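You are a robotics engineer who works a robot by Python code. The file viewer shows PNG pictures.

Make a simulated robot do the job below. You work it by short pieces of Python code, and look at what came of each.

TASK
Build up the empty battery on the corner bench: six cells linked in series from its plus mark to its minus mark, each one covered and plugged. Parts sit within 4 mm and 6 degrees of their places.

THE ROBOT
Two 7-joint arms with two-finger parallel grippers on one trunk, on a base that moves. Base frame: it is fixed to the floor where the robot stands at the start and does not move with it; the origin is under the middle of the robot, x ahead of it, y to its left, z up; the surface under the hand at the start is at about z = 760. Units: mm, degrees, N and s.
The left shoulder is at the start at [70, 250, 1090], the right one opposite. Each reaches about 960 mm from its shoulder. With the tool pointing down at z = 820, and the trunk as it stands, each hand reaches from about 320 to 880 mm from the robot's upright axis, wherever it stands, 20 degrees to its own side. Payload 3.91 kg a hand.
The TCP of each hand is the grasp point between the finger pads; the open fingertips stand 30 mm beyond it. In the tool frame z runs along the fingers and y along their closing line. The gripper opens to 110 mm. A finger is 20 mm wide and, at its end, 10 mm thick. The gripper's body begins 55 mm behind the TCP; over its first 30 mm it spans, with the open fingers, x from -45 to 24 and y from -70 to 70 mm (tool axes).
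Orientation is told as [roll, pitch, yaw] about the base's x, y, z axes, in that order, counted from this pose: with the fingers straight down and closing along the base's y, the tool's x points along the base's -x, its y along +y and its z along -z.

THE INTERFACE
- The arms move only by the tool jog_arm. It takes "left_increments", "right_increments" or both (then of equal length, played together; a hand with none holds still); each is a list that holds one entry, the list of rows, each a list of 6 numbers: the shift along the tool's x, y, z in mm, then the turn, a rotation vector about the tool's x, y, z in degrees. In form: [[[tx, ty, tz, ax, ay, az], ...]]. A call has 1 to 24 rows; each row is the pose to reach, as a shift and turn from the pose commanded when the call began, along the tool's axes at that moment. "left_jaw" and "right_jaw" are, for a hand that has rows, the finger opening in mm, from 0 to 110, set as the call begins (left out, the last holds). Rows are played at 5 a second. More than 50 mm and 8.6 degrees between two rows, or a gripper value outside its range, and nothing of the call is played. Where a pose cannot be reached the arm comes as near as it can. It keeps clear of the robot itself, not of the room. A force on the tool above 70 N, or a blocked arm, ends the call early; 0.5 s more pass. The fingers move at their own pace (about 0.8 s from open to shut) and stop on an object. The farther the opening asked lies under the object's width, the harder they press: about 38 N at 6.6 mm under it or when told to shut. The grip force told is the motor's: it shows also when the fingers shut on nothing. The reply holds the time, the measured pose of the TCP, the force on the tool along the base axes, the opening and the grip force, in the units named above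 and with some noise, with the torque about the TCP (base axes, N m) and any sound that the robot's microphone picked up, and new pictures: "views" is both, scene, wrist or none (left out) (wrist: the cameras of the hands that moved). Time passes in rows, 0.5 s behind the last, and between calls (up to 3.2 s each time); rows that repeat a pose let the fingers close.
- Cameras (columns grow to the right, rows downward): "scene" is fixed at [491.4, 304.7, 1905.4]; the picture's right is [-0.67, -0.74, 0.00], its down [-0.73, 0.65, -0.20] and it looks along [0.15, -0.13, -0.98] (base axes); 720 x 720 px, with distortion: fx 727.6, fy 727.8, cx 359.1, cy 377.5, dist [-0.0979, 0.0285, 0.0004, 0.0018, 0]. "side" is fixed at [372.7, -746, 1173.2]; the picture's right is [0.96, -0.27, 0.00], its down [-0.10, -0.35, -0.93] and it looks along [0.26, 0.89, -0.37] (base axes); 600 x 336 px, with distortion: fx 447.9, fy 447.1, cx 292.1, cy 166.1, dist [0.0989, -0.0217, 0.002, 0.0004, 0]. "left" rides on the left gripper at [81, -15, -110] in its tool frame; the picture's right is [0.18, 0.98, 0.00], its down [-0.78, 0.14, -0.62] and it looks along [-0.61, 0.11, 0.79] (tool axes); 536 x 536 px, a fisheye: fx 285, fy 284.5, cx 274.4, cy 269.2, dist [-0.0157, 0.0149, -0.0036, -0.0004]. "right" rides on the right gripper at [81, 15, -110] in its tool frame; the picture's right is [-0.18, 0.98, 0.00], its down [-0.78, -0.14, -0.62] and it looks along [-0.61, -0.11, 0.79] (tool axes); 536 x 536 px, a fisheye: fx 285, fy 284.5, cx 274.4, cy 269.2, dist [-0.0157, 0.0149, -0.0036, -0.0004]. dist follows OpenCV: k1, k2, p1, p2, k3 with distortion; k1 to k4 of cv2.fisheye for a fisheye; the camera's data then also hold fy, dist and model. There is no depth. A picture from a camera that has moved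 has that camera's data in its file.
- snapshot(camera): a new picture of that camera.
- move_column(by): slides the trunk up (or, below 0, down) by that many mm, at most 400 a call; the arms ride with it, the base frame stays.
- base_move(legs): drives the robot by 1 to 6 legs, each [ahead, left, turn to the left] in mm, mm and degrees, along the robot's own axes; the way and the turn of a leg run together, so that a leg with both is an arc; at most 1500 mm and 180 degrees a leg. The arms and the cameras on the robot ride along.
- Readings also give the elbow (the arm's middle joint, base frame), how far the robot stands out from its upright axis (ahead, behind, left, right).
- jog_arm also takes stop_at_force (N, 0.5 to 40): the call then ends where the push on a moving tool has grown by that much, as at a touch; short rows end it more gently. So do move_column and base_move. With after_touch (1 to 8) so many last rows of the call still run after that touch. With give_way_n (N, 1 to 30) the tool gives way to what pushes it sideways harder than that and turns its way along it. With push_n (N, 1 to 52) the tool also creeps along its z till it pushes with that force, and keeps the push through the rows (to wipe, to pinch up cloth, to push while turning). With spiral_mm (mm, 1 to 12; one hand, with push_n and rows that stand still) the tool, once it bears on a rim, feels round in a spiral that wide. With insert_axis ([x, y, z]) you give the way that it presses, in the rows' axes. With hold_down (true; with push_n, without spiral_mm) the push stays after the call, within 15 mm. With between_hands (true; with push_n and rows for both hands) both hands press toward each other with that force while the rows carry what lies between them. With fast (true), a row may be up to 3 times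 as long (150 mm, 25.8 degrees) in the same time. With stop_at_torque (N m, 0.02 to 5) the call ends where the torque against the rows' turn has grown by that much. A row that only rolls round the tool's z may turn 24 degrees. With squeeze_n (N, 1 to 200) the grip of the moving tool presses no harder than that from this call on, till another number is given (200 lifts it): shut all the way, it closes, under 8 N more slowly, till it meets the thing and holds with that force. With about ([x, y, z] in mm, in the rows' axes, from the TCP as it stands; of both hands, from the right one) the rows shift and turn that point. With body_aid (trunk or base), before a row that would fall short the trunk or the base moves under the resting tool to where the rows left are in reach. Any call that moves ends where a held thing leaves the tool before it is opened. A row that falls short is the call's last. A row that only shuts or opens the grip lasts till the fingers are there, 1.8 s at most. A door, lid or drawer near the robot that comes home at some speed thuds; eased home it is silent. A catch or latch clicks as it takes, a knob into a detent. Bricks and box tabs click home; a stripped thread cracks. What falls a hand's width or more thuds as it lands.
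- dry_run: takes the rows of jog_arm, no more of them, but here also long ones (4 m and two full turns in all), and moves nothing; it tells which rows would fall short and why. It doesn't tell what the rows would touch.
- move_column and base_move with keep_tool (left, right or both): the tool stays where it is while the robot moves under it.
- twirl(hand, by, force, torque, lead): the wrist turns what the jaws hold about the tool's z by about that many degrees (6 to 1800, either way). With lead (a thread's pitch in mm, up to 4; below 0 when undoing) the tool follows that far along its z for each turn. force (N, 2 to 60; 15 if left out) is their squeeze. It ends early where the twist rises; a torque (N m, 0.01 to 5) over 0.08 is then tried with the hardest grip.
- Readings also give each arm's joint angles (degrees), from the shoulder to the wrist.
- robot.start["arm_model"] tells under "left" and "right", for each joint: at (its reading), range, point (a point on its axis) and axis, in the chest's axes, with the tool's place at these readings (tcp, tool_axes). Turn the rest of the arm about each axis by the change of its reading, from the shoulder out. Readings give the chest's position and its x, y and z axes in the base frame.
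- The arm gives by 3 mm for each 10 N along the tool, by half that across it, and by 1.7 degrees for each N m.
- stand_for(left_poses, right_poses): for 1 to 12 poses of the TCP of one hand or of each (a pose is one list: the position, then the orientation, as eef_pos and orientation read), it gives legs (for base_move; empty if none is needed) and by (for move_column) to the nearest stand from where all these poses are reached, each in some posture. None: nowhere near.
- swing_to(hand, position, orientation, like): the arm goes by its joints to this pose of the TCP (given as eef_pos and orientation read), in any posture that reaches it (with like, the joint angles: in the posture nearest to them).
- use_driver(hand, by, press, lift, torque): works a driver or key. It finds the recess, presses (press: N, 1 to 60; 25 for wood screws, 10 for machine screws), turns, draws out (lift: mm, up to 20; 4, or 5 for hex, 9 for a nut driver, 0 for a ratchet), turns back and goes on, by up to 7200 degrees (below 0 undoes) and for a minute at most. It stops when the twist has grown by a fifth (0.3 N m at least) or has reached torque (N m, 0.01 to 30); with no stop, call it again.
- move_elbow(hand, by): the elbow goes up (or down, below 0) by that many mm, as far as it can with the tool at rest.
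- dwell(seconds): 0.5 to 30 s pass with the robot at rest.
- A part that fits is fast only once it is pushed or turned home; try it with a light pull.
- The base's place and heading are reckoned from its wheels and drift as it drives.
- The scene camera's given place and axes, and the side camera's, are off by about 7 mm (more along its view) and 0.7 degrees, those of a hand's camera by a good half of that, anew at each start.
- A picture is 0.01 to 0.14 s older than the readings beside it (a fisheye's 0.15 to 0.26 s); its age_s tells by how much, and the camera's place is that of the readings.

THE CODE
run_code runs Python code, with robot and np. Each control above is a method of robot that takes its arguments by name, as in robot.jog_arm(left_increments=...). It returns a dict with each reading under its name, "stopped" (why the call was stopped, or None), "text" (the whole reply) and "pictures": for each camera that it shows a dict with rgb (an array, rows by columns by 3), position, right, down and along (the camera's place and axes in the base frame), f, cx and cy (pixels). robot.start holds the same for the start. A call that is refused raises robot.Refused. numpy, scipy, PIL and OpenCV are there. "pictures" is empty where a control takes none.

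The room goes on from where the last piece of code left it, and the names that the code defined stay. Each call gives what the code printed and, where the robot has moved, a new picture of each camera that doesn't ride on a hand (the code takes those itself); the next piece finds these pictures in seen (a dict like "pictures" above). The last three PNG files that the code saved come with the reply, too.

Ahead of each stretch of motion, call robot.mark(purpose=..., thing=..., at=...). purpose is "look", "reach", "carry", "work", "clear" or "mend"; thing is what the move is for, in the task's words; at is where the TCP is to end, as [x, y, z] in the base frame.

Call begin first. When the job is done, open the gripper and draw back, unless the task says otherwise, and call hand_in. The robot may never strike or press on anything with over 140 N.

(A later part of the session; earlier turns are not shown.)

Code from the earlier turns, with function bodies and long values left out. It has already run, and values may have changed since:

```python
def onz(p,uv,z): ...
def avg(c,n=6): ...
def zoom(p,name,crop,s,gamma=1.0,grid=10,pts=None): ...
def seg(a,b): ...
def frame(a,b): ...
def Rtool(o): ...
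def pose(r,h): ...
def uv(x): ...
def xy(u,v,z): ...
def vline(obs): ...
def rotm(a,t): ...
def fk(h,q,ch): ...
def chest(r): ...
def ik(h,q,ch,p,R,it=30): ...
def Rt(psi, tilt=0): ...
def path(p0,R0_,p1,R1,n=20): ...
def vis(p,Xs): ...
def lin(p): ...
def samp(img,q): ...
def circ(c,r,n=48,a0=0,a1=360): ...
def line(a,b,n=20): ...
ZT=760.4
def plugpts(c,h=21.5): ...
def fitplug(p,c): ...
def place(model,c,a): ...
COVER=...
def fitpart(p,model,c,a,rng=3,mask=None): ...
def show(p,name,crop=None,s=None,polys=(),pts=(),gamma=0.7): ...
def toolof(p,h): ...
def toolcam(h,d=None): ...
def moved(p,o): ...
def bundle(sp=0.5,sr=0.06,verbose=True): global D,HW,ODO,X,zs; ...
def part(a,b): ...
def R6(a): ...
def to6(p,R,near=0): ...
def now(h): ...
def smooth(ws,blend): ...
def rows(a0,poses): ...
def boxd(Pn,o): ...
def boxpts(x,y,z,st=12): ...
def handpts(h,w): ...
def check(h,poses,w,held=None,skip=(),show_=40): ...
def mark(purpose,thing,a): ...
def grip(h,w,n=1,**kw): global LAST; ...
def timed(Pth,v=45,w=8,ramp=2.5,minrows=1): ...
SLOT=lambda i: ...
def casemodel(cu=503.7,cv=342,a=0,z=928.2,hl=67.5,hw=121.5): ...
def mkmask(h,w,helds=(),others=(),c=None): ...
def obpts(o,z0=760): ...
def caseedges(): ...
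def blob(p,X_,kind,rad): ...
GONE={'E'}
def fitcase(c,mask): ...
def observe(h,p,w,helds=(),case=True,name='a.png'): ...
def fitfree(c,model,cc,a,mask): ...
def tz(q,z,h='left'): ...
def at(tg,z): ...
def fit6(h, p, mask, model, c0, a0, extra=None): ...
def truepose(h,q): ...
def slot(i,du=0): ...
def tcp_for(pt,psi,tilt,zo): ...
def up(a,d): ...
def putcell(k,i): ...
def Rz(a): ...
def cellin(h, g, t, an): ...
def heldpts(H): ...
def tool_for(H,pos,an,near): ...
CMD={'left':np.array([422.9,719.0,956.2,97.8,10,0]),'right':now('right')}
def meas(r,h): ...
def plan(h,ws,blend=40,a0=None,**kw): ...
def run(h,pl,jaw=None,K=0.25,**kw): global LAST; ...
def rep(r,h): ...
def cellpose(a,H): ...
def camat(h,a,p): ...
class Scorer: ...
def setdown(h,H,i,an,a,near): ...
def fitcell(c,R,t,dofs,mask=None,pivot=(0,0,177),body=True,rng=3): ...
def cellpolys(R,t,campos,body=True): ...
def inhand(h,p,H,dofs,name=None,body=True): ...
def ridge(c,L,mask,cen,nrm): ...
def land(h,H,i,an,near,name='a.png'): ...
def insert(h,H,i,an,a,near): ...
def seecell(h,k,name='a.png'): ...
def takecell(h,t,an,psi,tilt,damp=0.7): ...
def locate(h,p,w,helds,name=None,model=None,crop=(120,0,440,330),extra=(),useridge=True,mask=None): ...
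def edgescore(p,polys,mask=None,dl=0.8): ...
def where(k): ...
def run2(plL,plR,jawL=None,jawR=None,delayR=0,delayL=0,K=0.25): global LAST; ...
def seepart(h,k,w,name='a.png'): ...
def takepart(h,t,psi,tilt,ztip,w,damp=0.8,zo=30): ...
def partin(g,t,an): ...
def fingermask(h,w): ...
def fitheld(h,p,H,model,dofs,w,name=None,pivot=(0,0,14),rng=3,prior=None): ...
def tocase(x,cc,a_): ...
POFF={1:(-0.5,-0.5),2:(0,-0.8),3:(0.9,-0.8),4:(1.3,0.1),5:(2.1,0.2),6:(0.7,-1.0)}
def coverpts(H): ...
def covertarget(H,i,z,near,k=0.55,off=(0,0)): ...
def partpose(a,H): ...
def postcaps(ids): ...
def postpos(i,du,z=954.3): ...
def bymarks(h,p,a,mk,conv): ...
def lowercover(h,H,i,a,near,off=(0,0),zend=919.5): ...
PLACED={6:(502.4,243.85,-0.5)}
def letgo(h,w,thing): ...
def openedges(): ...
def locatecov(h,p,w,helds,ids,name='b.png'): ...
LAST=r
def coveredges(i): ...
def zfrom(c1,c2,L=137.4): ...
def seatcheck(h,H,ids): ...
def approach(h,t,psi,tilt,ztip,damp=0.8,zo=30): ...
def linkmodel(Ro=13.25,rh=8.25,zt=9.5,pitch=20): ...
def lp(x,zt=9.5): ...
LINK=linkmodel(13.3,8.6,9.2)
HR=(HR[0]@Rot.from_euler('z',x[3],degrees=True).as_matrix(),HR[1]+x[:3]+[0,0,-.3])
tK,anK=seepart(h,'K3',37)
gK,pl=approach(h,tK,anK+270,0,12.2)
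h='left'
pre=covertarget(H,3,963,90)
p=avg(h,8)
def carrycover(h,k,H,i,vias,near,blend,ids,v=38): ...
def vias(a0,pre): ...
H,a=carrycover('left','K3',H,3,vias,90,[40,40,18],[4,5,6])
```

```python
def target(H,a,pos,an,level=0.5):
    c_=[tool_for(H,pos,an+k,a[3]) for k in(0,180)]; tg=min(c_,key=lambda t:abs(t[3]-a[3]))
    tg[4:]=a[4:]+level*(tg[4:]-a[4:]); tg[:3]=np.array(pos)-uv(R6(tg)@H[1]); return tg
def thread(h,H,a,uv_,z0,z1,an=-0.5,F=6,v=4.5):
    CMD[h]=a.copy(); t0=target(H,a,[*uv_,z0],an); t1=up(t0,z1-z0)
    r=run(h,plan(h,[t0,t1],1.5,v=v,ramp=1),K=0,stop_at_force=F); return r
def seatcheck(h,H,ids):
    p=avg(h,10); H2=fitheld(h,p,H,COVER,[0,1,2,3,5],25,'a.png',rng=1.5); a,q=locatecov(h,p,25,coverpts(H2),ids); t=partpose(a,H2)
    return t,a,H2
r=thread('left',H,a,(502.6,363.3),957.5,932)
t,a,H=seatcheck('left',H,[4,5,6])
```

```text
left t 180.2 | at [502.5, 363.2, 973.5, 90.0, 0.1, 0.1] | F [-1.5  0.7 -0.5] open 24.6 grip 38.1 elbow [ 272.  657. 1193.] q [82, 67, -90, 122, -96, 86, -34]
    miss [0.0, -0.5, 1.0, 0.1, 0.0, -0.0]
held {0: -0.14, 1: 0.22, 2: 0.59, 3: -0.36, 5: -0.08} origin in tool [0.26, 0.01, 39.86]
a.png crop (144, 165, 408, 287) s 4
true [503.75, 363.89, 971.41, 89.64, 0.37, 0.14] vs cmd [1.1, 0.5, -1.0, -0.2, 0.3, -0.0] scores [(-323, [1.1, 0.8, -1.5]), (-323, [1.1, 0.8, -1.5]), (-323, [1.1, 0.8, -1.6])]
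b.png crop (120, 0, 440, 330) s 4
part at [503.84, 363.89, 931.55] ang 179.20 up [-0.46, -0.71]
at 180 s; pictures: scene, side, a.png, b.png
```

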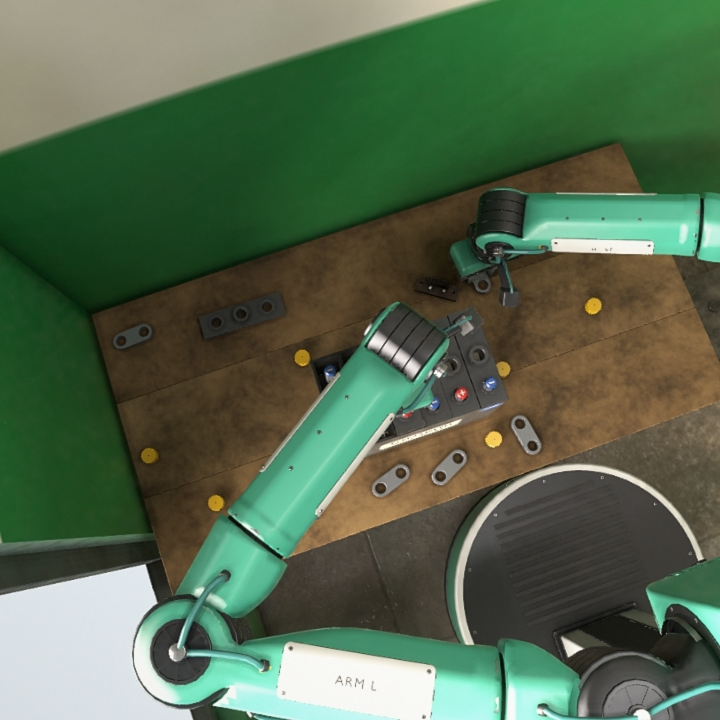

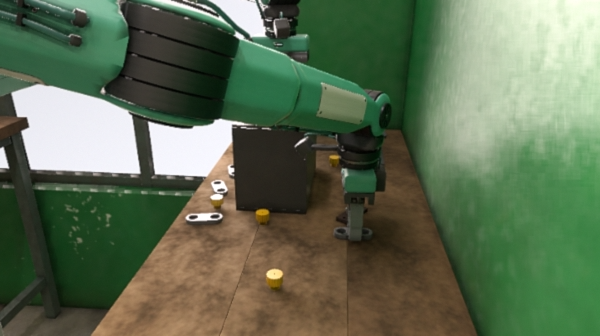

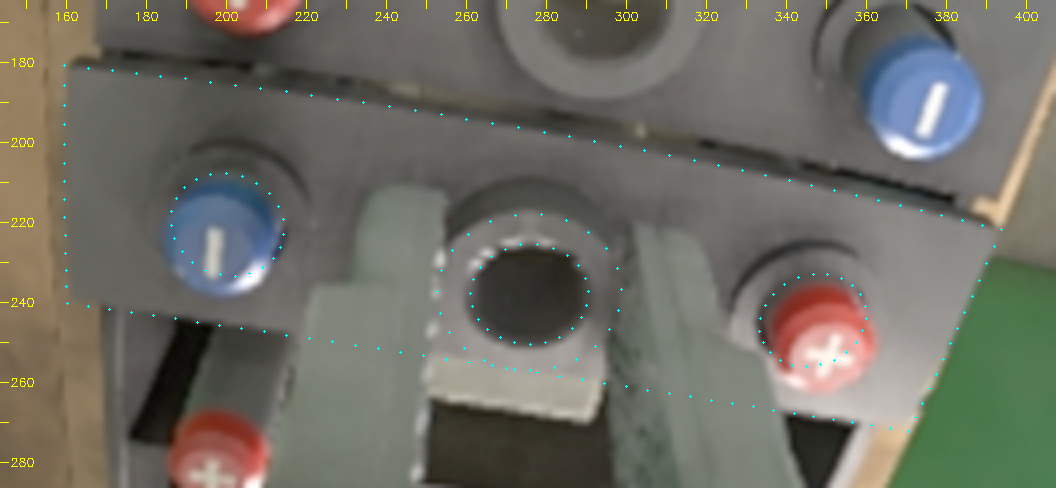

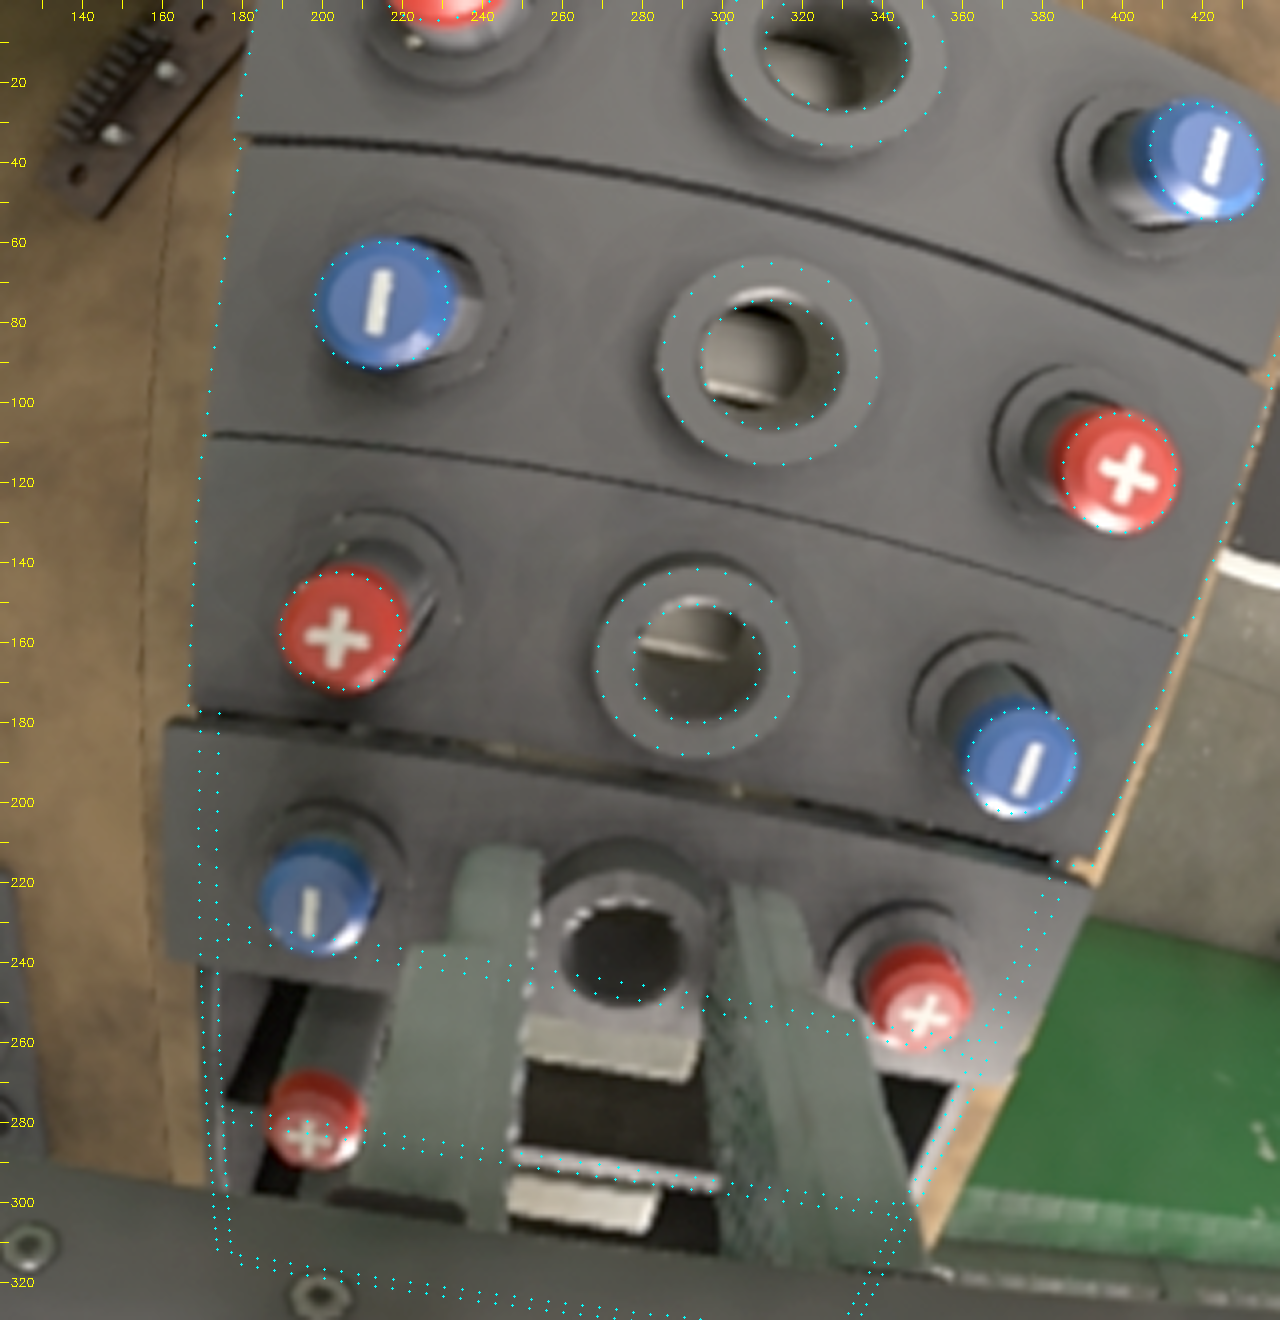

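```python
def seat(h,H,a,uv_,an=-0.5,F=7,zend=920):
    CMD[h]=a.copy(); t0=target(H,a,[*uv_,931],an); z=t0[2]-931
    P_=np.array([np.r_[t0[:2],z+k,t0[3:]] for k in(931,929.5,927,924,zend)])
    r=run(h,(a.copy(),P_),K=0,stop_at_force=F); CMD[h][2]=meas(r,h)[2]-2; return r
r=seat('left',H,a,(502.0,363.7))
t,a,H=seatcheck('left',H,[4,5,6])
```

```text
left t 181.9 | at [501.1, 364.0, 965.2, 90.4, 0.0, 0.3] | F [ 1.4 -1.   0. ] open 24.6 grip 37.6 elbow [ 273.  658. 1188.] q [82, 67, -90, 122, -97, 85, -33]
    ["stopped in row 5 (left hand): the force on the tool changed by as much as was asked; the commanded pose now lies on the row's line, as far along as the tool got"]
    miss [-1.2, 0.3, 5.9, 0.5, -0.1, 0.4]
held {0: 0.6, 1: -0.06, 2: 0.63, 3: 1.22, 5: -0.39} origin in tool [0.49, 0.62, 39.23]
a.png crop (145, 165, 410, 288) s 4
true [502.55, 363.34, 964.29, 90.07, 0.05, 0.12] vs cmd [0.5, -0.6, 0.5, 0.1, 0.0, 0.2] scores [(-287, [1.1, -0.7, -0.5]), (-287, [1.1, -0.7, -0.5]), (-287, [1.1, -0.7, -0.5])]
b.png crop (120, 0, 440, 330) s 4
part at [502.01, 362.89, 925.06] ang 179.23 up [-0.41, 0.83]
at 182 s; pictures: scene, side, a.png, b.png
```

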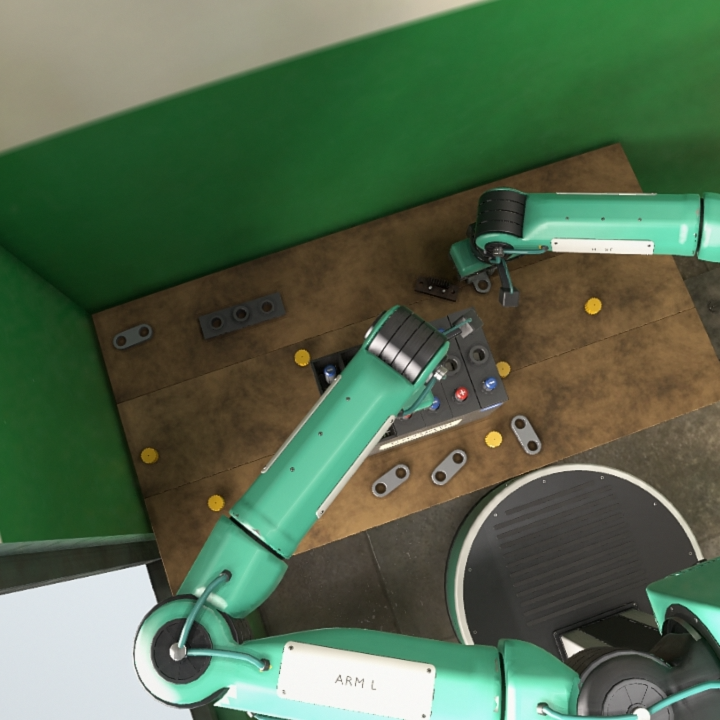

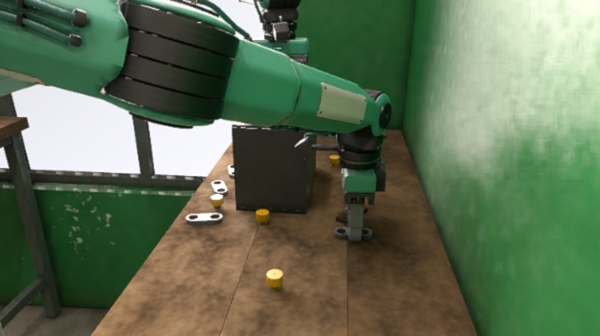

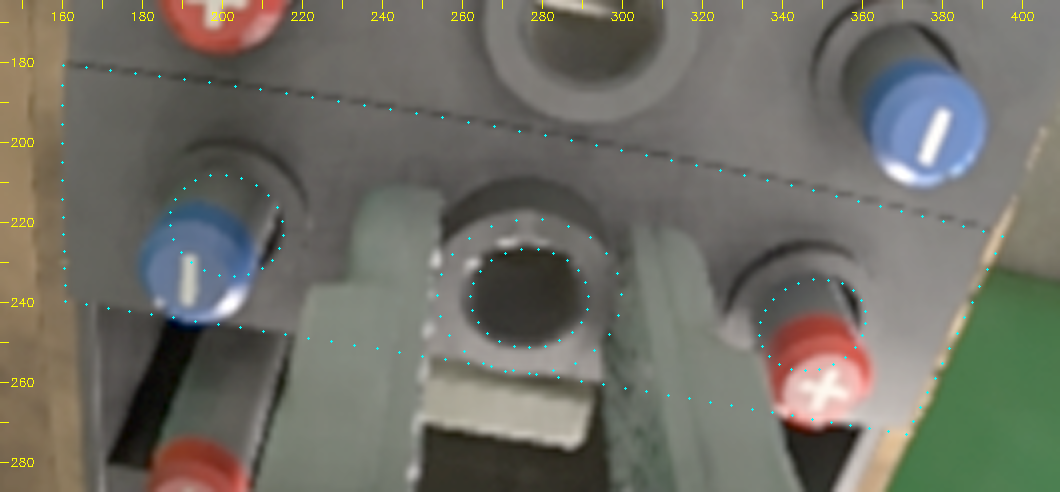

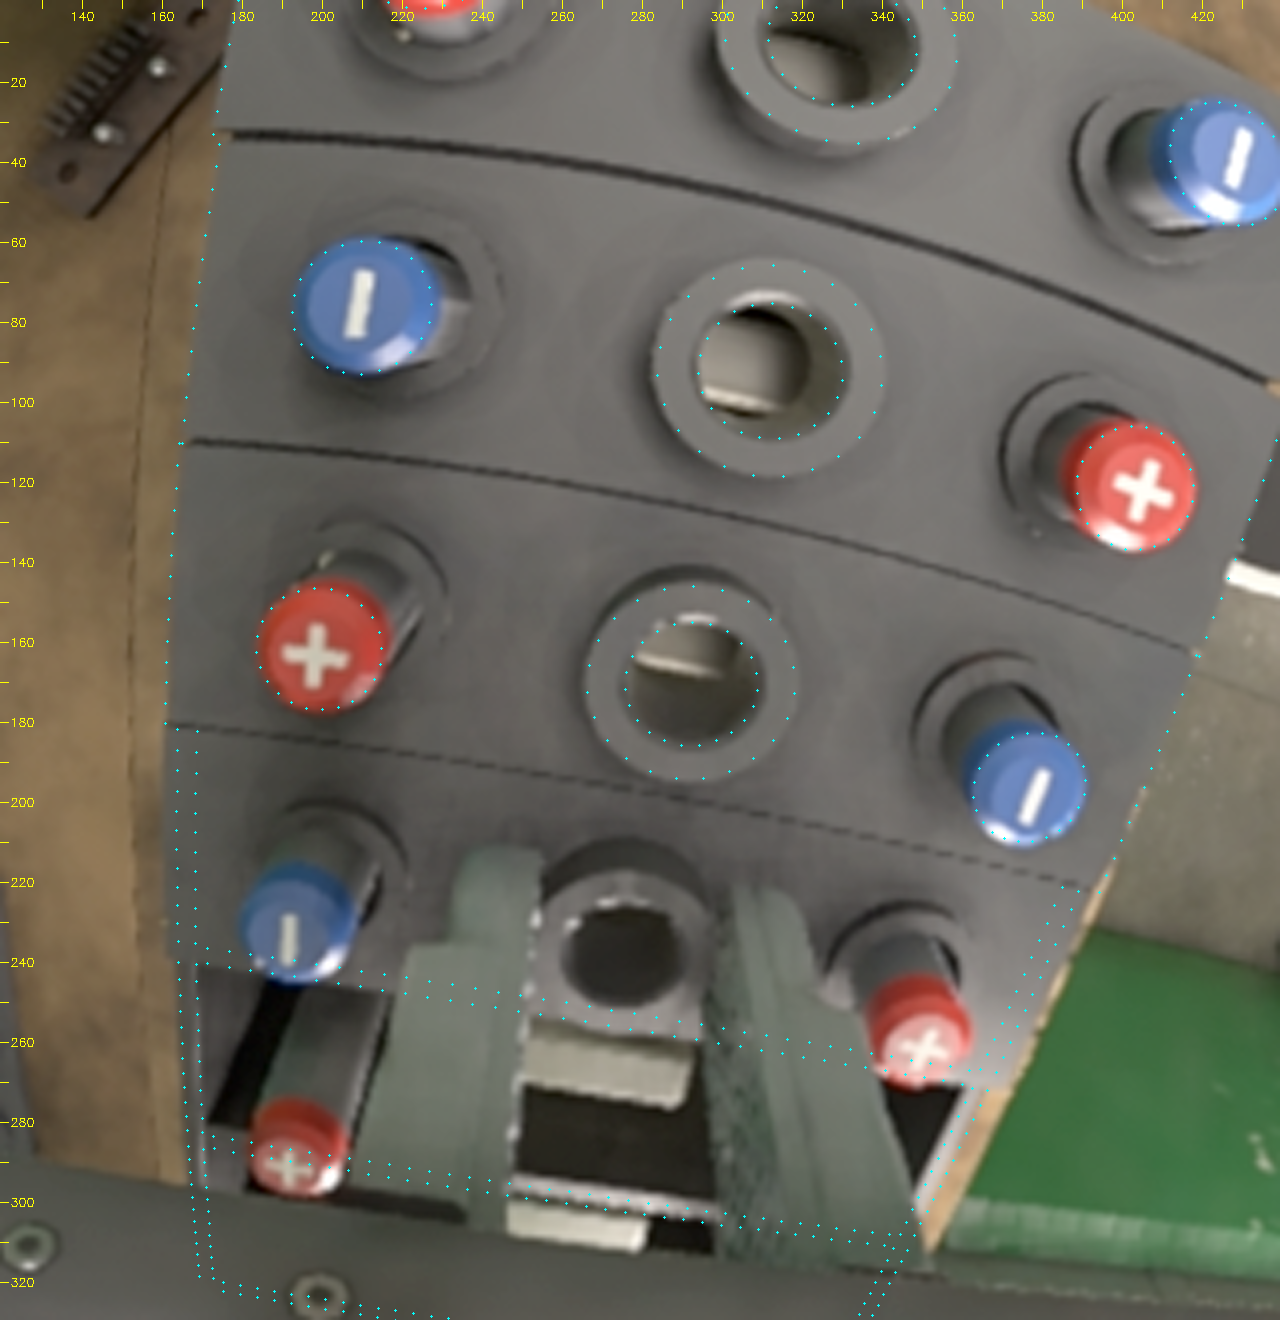

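```python
PLACED[3]=(502.2,363.3,-0.6); POFF[3]=(0.8,-0.8); POFF[5]=(0.3,0.5); POFF[6]=(0.9,-1.0)
def armpts(h,poses,w,held=None):
    q=np.array(LAST[h+'_joint angles'],float); ch=chest(LAST); HP=handpts(h,w); out=[]
    if held is not None: HP['held']=held
    Pn=np.concatenate(list(HP.values()))[::3]
    for a in poses:
        p,R=xy(*a[:3]),R6(a); q,e=ik(h,q,ch,p,R); _,_,pts,axs=fk(h,q,ch)
        S=[(p+Pn@R.T,0),(np.r_[line(p-R[:,2]*135,p-R[:,2]*190,4),line(pts[5]-axs[5]*22,pts[5]+axs[5]*22,3)],45),(line(pts[3],pts[5],14),52),(pts[3:4],78)]
        out.append(np.concatenate([np.c_[s,np.full(len(s),r_)] for s,r_ in S]))
    return out
def mutual(plL,plR,dL=0,dR=0,heldL=None,heldR=None):
    from scipy.spatial.distance import cdist
    A=armpts('left',np.r_[plL[0][None],plL[1]],37,heldL); B=armpts('right',np.r_[plR[0][None],plR[1]],37,heldR); n=max(len(A)+dL,len(B)+dR); ds=[]
    for i in range(n):
        a_=A[int(np.clip(i-dL,0,len(A)-1))]; ds.append(min((cdist(a_[:,:3],b_[:,:3])-a_[:,3:]-b_[:,3]).min() for b_ in(B[int(np.clip(i-dR+k,0,len(B)-1))] for k in(-1,0,1))))
    print('between arms',np.round(ds).astype(int).tolist()); return min(ds)
def linkpts(H): return [H[1]+boxpts((-33.5,33.5),(-13.3,13.3),(0,9.2),10)@H[0].T]
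def linkpos(i,du): return (postpos(i,du)+postpos(i+1,du))[:2]/2
def linktool(H,pos,near,an=89.5):
    return min([tool_for(H,pos,an+k,near) for k in(0,180)],key=lambda t:abs(t[3]-near))
h='left'; CMD[h]=a.copy()
m,an=where('K4'); gK=tcp_for([m[0],m[1],ZT+13],an+270,-15,30); print(m,an,gK)
pl=plan(h,[up(a,45),np.r_[600,470,1012,132,-8,0],up(gK,130)+[-8,-8,0,-6,0,0],up(gK,70),up(gK,35)],30,a0=a)
plL=(a.copy(),np.r_[a[None],pl[1]]); check(h,plL[1],37,skip=('Ep',))
preR=linktool(HR,[*linkpos(5,43),962],-90); c0=CMD['right']; print(preR)
plR=plan('right',[up(c0,130)+[0,0,0,-8,0,0],np.r_[630,185,1012,-35,0,0],up(preR,18),preR],[40,40,16],v=40,ramp=3); check('right',plR[1],26.4,linkpts(HR)[0])
mutual(plL,plR,0,4,None,linkpts(HR)[0])
```

```text
[716.2 544.5] -90.81568521370976 [708.4 544.6 802.4 179.2 -15.    0. ]
left 18 rows; ik err 0.0 q end [  70.   58.  -89.   73. -100.   57.   18.] j6 max 88 j7 -34..18 elbow [ 317.  626. 1138.]
  near: {'fing/case': 6, 'cam/back': 16, 'fing/Fp': 20, 'fing/Bp': 21, 'fing/Dp': 25}
[545.3 262.2 997.2 -90.   -0.    0.1]
right 18 rows; ik err 0.0 q end [ 91. -12. -96.  72. -87.  85.  -6.] j6 max 86 j7 -121..-6 elbow [ 484. -102. 1221.]
  near: {'held/table': 5, 'held/Ap': 8, 'held/Cp': 8, 'fing/table': 10, 'fing/stray': 12, 'fing/Ap': 13, 'fing/Cp': 13, 'held/Bp': 20, 'held/stray': 23, 'cam/case': 32, 'held/case': 34, 'fing/case': 39}
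between arms [121, 121, 126, 142, 150, 152, 150, 156, 172, 192, 192, 187, 179, 172, 169, 169, 169, 164, 158, 150, 147, 146, 146]
at 182 s; pictures: none, as the robot has not moved
```

```python
GONE.add('L4'); mark('carry','link',up(preR,-26))
r=run2(plL,plR,37,None,delayR=4)
def linkcheck(h,H,ids,w=26.4):
    p=avg(h,10); H2=fitheld(h,p,H,LINK,[0,1,2,5],w,'a.png',pivot=(0,0,5),rng=1.5,prior=[0,0,1.5,0]); a,q=locatecov(h,p,w,linkpts(H2),ids); t=partpose(a,H2)
    return t,a,H2
if not r['stopped']:
    tK,anK=seepart('left','K4',37,'c.png')
    tR,aR,HR=linkcheck('right',HR,[1,2,3,4]); print(linkpos(5,43))
```

```text
left t 187.0 | at [704.6, 547.2, 838.9, 179.8, -14.9, -0.3] | F [-0.4 -0.7  0.4] open 37.2 grip 0.0 elbow [ 308.  630. 1141.] q [71, 59, -89, 75, -100, 58, 19]
    miss [-3.5, 2.0, 1.1, 0.6, 0.1, -0.3]
right t 187.0 | at [546.4, 262.8, 997.7, -89.7, 0.2, 0.5] | F [ 0.2 -0.2 -1.3] open 26.4 grip 37.6 elbow [ 481. -106. 1223.] q [92, -12, -95, 72, -86, 85, -7]
    miss [1.0, 0.3, -0.0, 0.3, 0.2, 0.3]
K4 at [713.82, 545.19, 760.4] ang -90.69 free [714.14, 545.34, 762.37] map [716.2 544.5] now-cmd [-3.0, 2.1, 1.2, 0.4, 0.1, -0.3]
c.png crop (162, 157, 385, 269) s 5
Traceback (most recent call last):
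  File "code106", line 4, in linkcheck
    p=avg(h,10); H2=fitheld(h,p,H,LINK,[0,1,2,5],w,'a.png',pivot=(0,0,5),rng=1.5,prior=[0,0,1.5,0]); a,q=locatecov(h,p,w,linkpts(H2),ids); t=partpose(a,H2)
                    ~~~~~~~^^^^^^^^^^^^^^^^^^^^^^^^^^^^^^^^^^^^^^^^^^^^^^^^^^^^^^^^^^^^^^^^^^^^^^^^
  File "code58", line 17, in fitheld
    x=np.array(min((f(np.r_[i,j,np.zeros(n-2)]),tuple(np.r_[i,j,np.zeros(n-2)])) for i in g for j in g)[1])
               ~~~^^^^^^^^^^^^^^^^^^^^^^^^^^^^^^^^^^^^^^^^^^^^^^^^^^^^^^^^^^^^^^^^^^^^^^^^^^^^^^^^^^^^^
  File "code58", line 17, in <genexpr>
    x=np.array(min((f(np.r_[i,j,np.zeros(n-2)]),tuple(np.r_[i,j,np.zeros(n-2)])) for i in g for j in g)[1])
                    ~^^^^^^^^^^^^^^^^^^^^^^^^^^
  File "code58", line 16, in <lambda>
    f=lambda x:-edgescore(tc,polys(x),mask)+0.5*((pr[dofs]*x)**2).sum(); n=len(dofs); g=np.arange(-rng,rng+.1,.75)
                                                  ~~^^^^^^
IndexError: index 5 is out of bounds for axis 0 with size 4
at 187 s; pictures: scene, side, c.png
```

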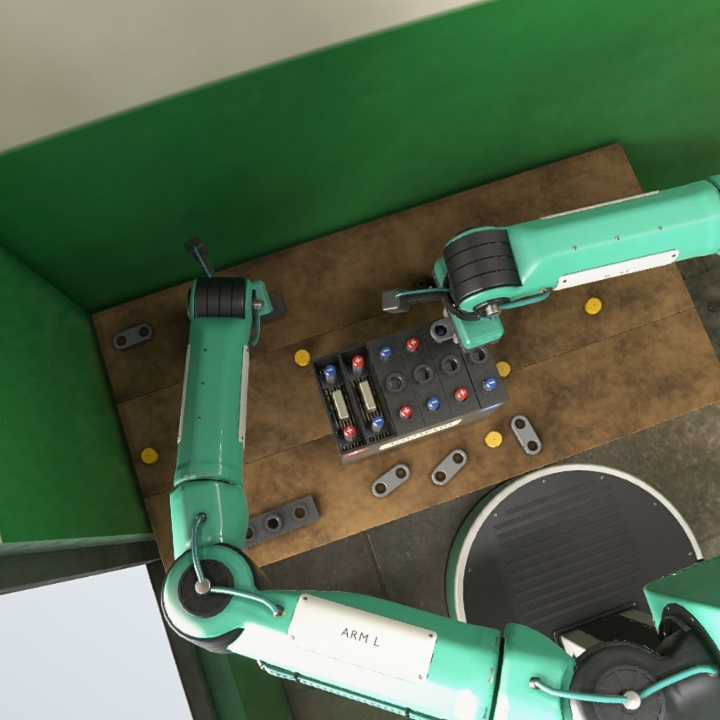

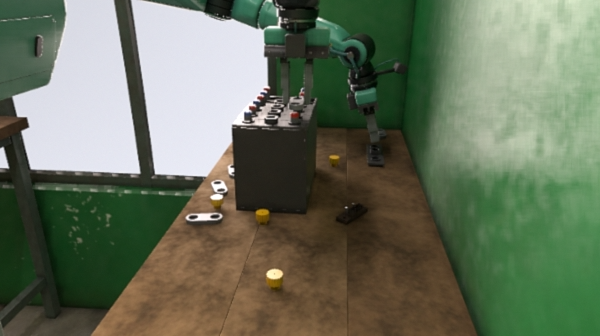

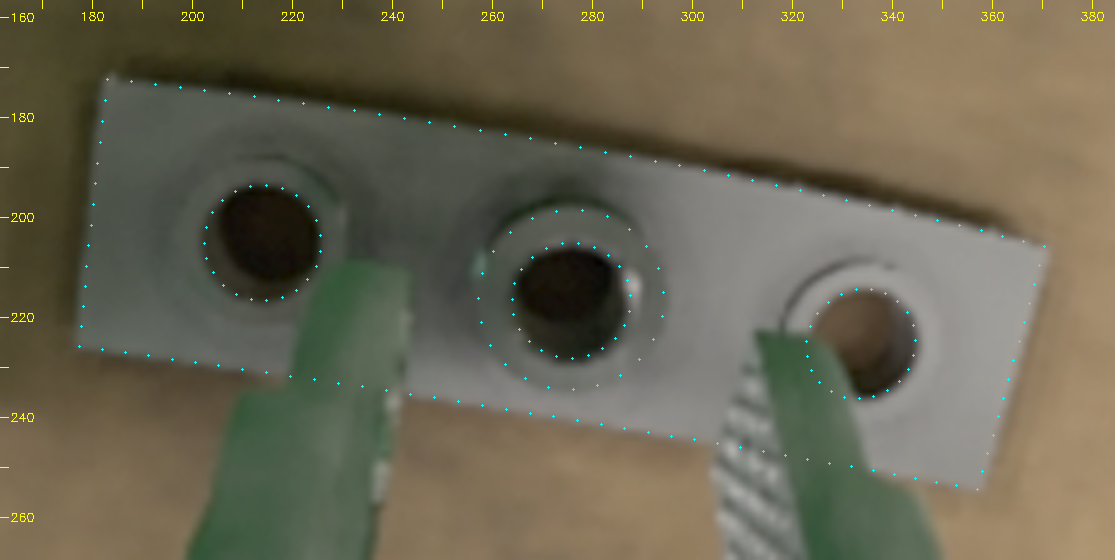

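```python
def linkcheck(h,H,ids,w=26.4):
    p=avg(h,10); H2=fitheld(h,p,H,LINK,[0,1,2,5],w,'a.png',pivot=(0,0,5),rng=1.5,prior=[0,0,1.5,0,0,0]); a,q=locatecov(h,p,w,linkpts(H2),ids); t=partpose(a,H2)
    return t,a,H2
tR,aR,HR=linkcheck('right',HR,[1,2,3,4]); print(linkpos(5,43))
```

```text
held {0: 0.26, 1: 0.26, 2: -0.05, 5: 0.54} origin in tool [1.45, -0.3, 35.26]
a.png crop (218, 168, 309, 298) s 10
true [546.42, 264.15, 995.77, -89.65, 0.14, 0.36] vs cmd [0.8, 1.9, -1.4, 0.3, 0.1, 0.2] scores [(-408, [0.4, 1.8, -1.4]), (-408, [0.4, 1.8, -1.4]), (-408, [0.4, 1.8, -1.4])]
b.png crop (120, 0, 440, 330) s 4
part at [545.89, 265.52, 960.51] ang 90.43 up [0.23, 0.17]
[545.2 263.4]
at 187 s; pictures: a.png, b.png
```

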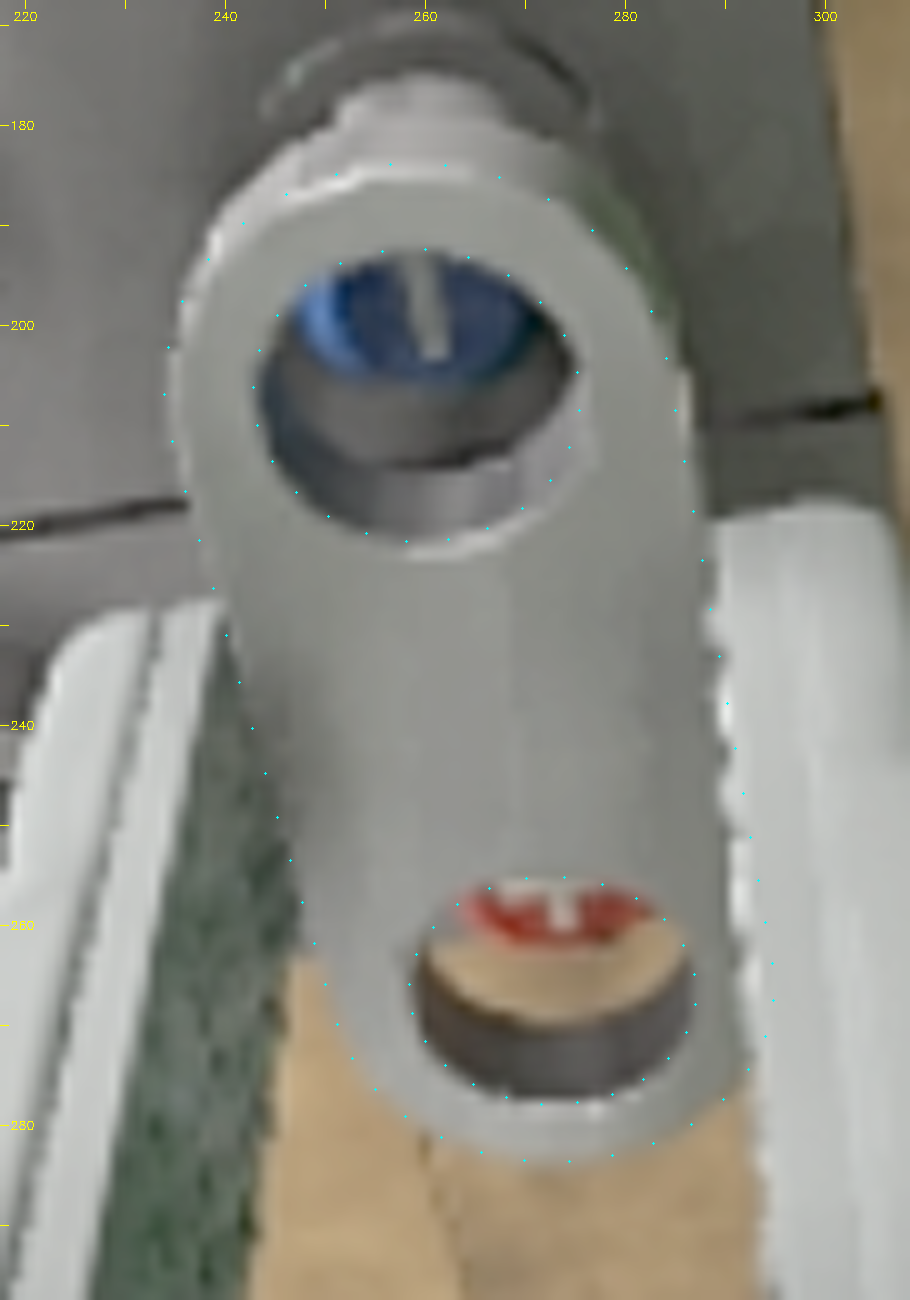

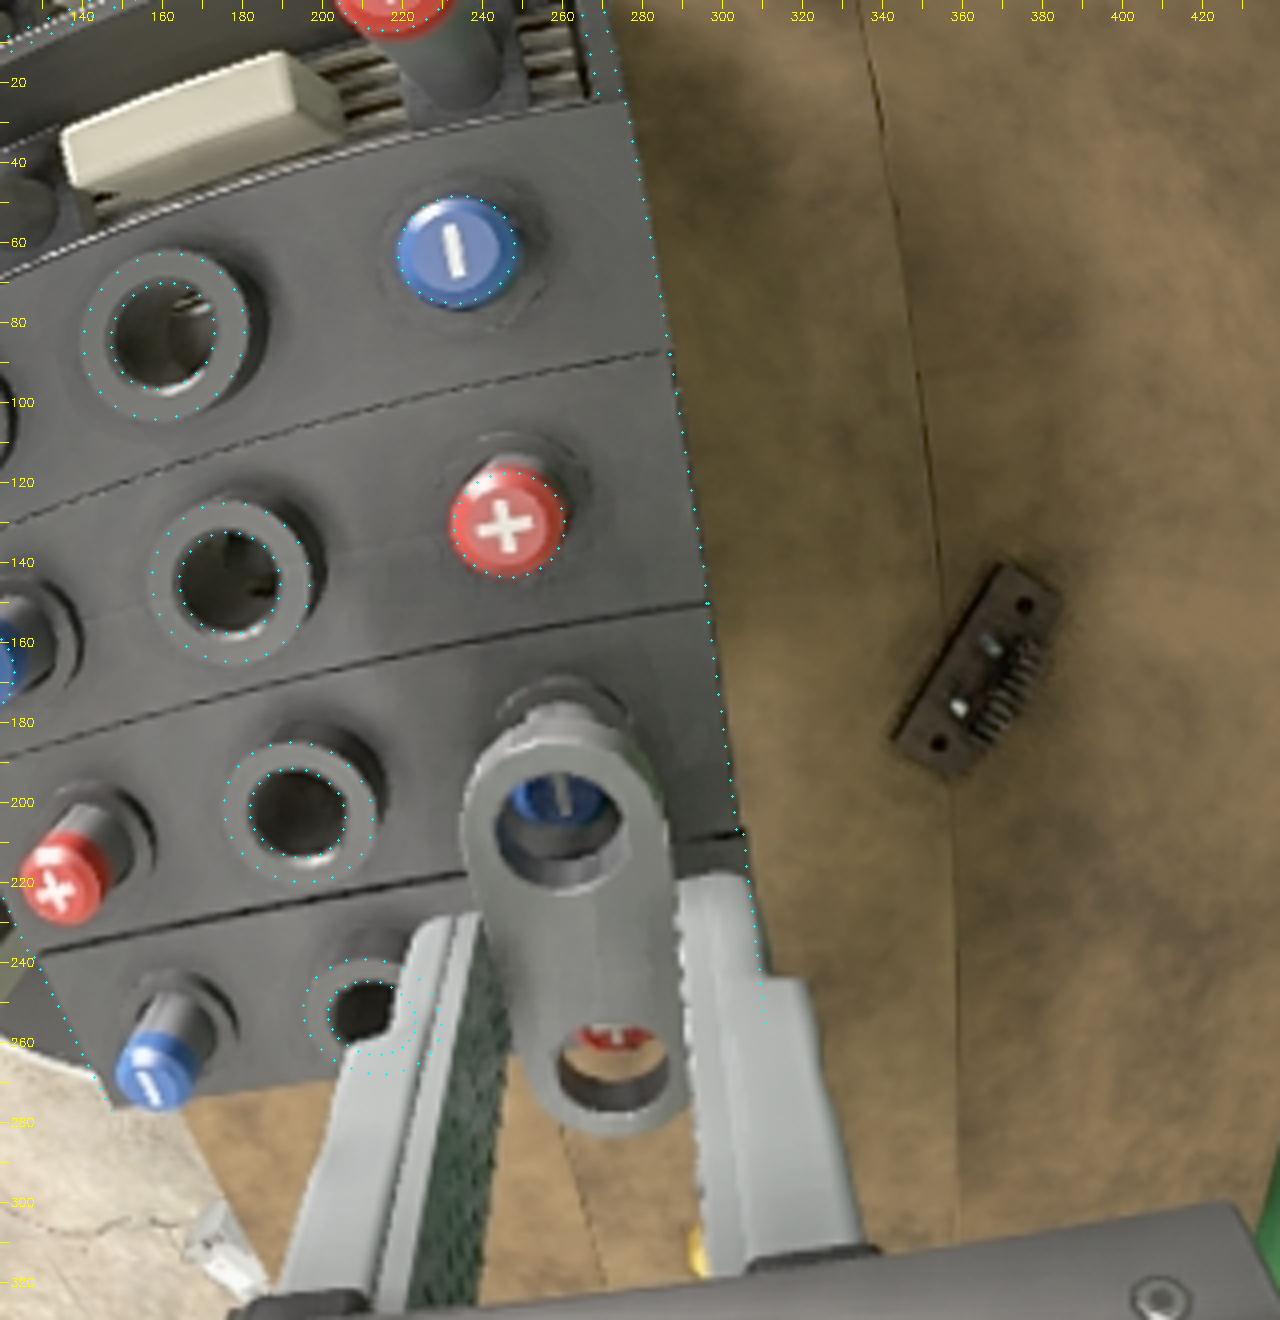

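```python
q=camat('right',aR,avg('right',1)); pp=uv(onz(q,np.array([(260.2,197.5),(273.7,256.3)]),954.3)); print(pp.round(1))
tp=(pp.mean(0)[:2]+linkpos(5,43))/2; print(tp)
if np.abs(tp-linkpos(5,43)).max()<1:
    r=thread('right',HR,aR,tp,957,932.5,an=90,F=7,v=4.5)
    CMD['right'][2]=meas(r,'right')[2]-2
    tR,aR,HR=linkcheck('right',HR,[1,2,3,4])
```

```text
[[545.4 284.6 954.3]
 [545.9 242.4 954.3]]
[545.4 263.4]
right t 189.2 | at [544.9, 260.4, 973.2, -90.2, -0.1, -0.1] | F [ 0.  -0.8  0.1] open 26.4 grip 37.8 elbow [ 484. -105. 1209.] q [90, -12, -97, 73, -88, 83, -5]
    ["stopped in row 8 (right hand): the force on the tool changed by as much as was asked; the commanded pose now lies on the row's line, as far along as the tool got"]
    miss [-0.8, -0.8, 5.7, -0.1, -0.2, -0.3]
held {0: -0.07, 1: -0.09, 2: 0.19, 5: -0.01} origin in tool [1.38, -0.21, 35.07]
a.png crop (219, 169, 310, 298) s 10
true [545.55, 262.85, 971.13, -90.08, 0.02, 0.03] vs cmd [-0.3, 0.8, -0.3, -0.0, -0.0, -0.2] scores [(-350, [0.1, 1.2, -1.3]), (-350, [0.1, 1.3, -1.3]), (-349, [0.4, 1.3, -0.8])]
b.png crop (120, 0, 440, 330) s 4
part at [545.32, 264.22, 936.06] ang 89.98 up [-0.09, 0.05]
at 189 s; pictures: scene, side, a.png, b.png
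```

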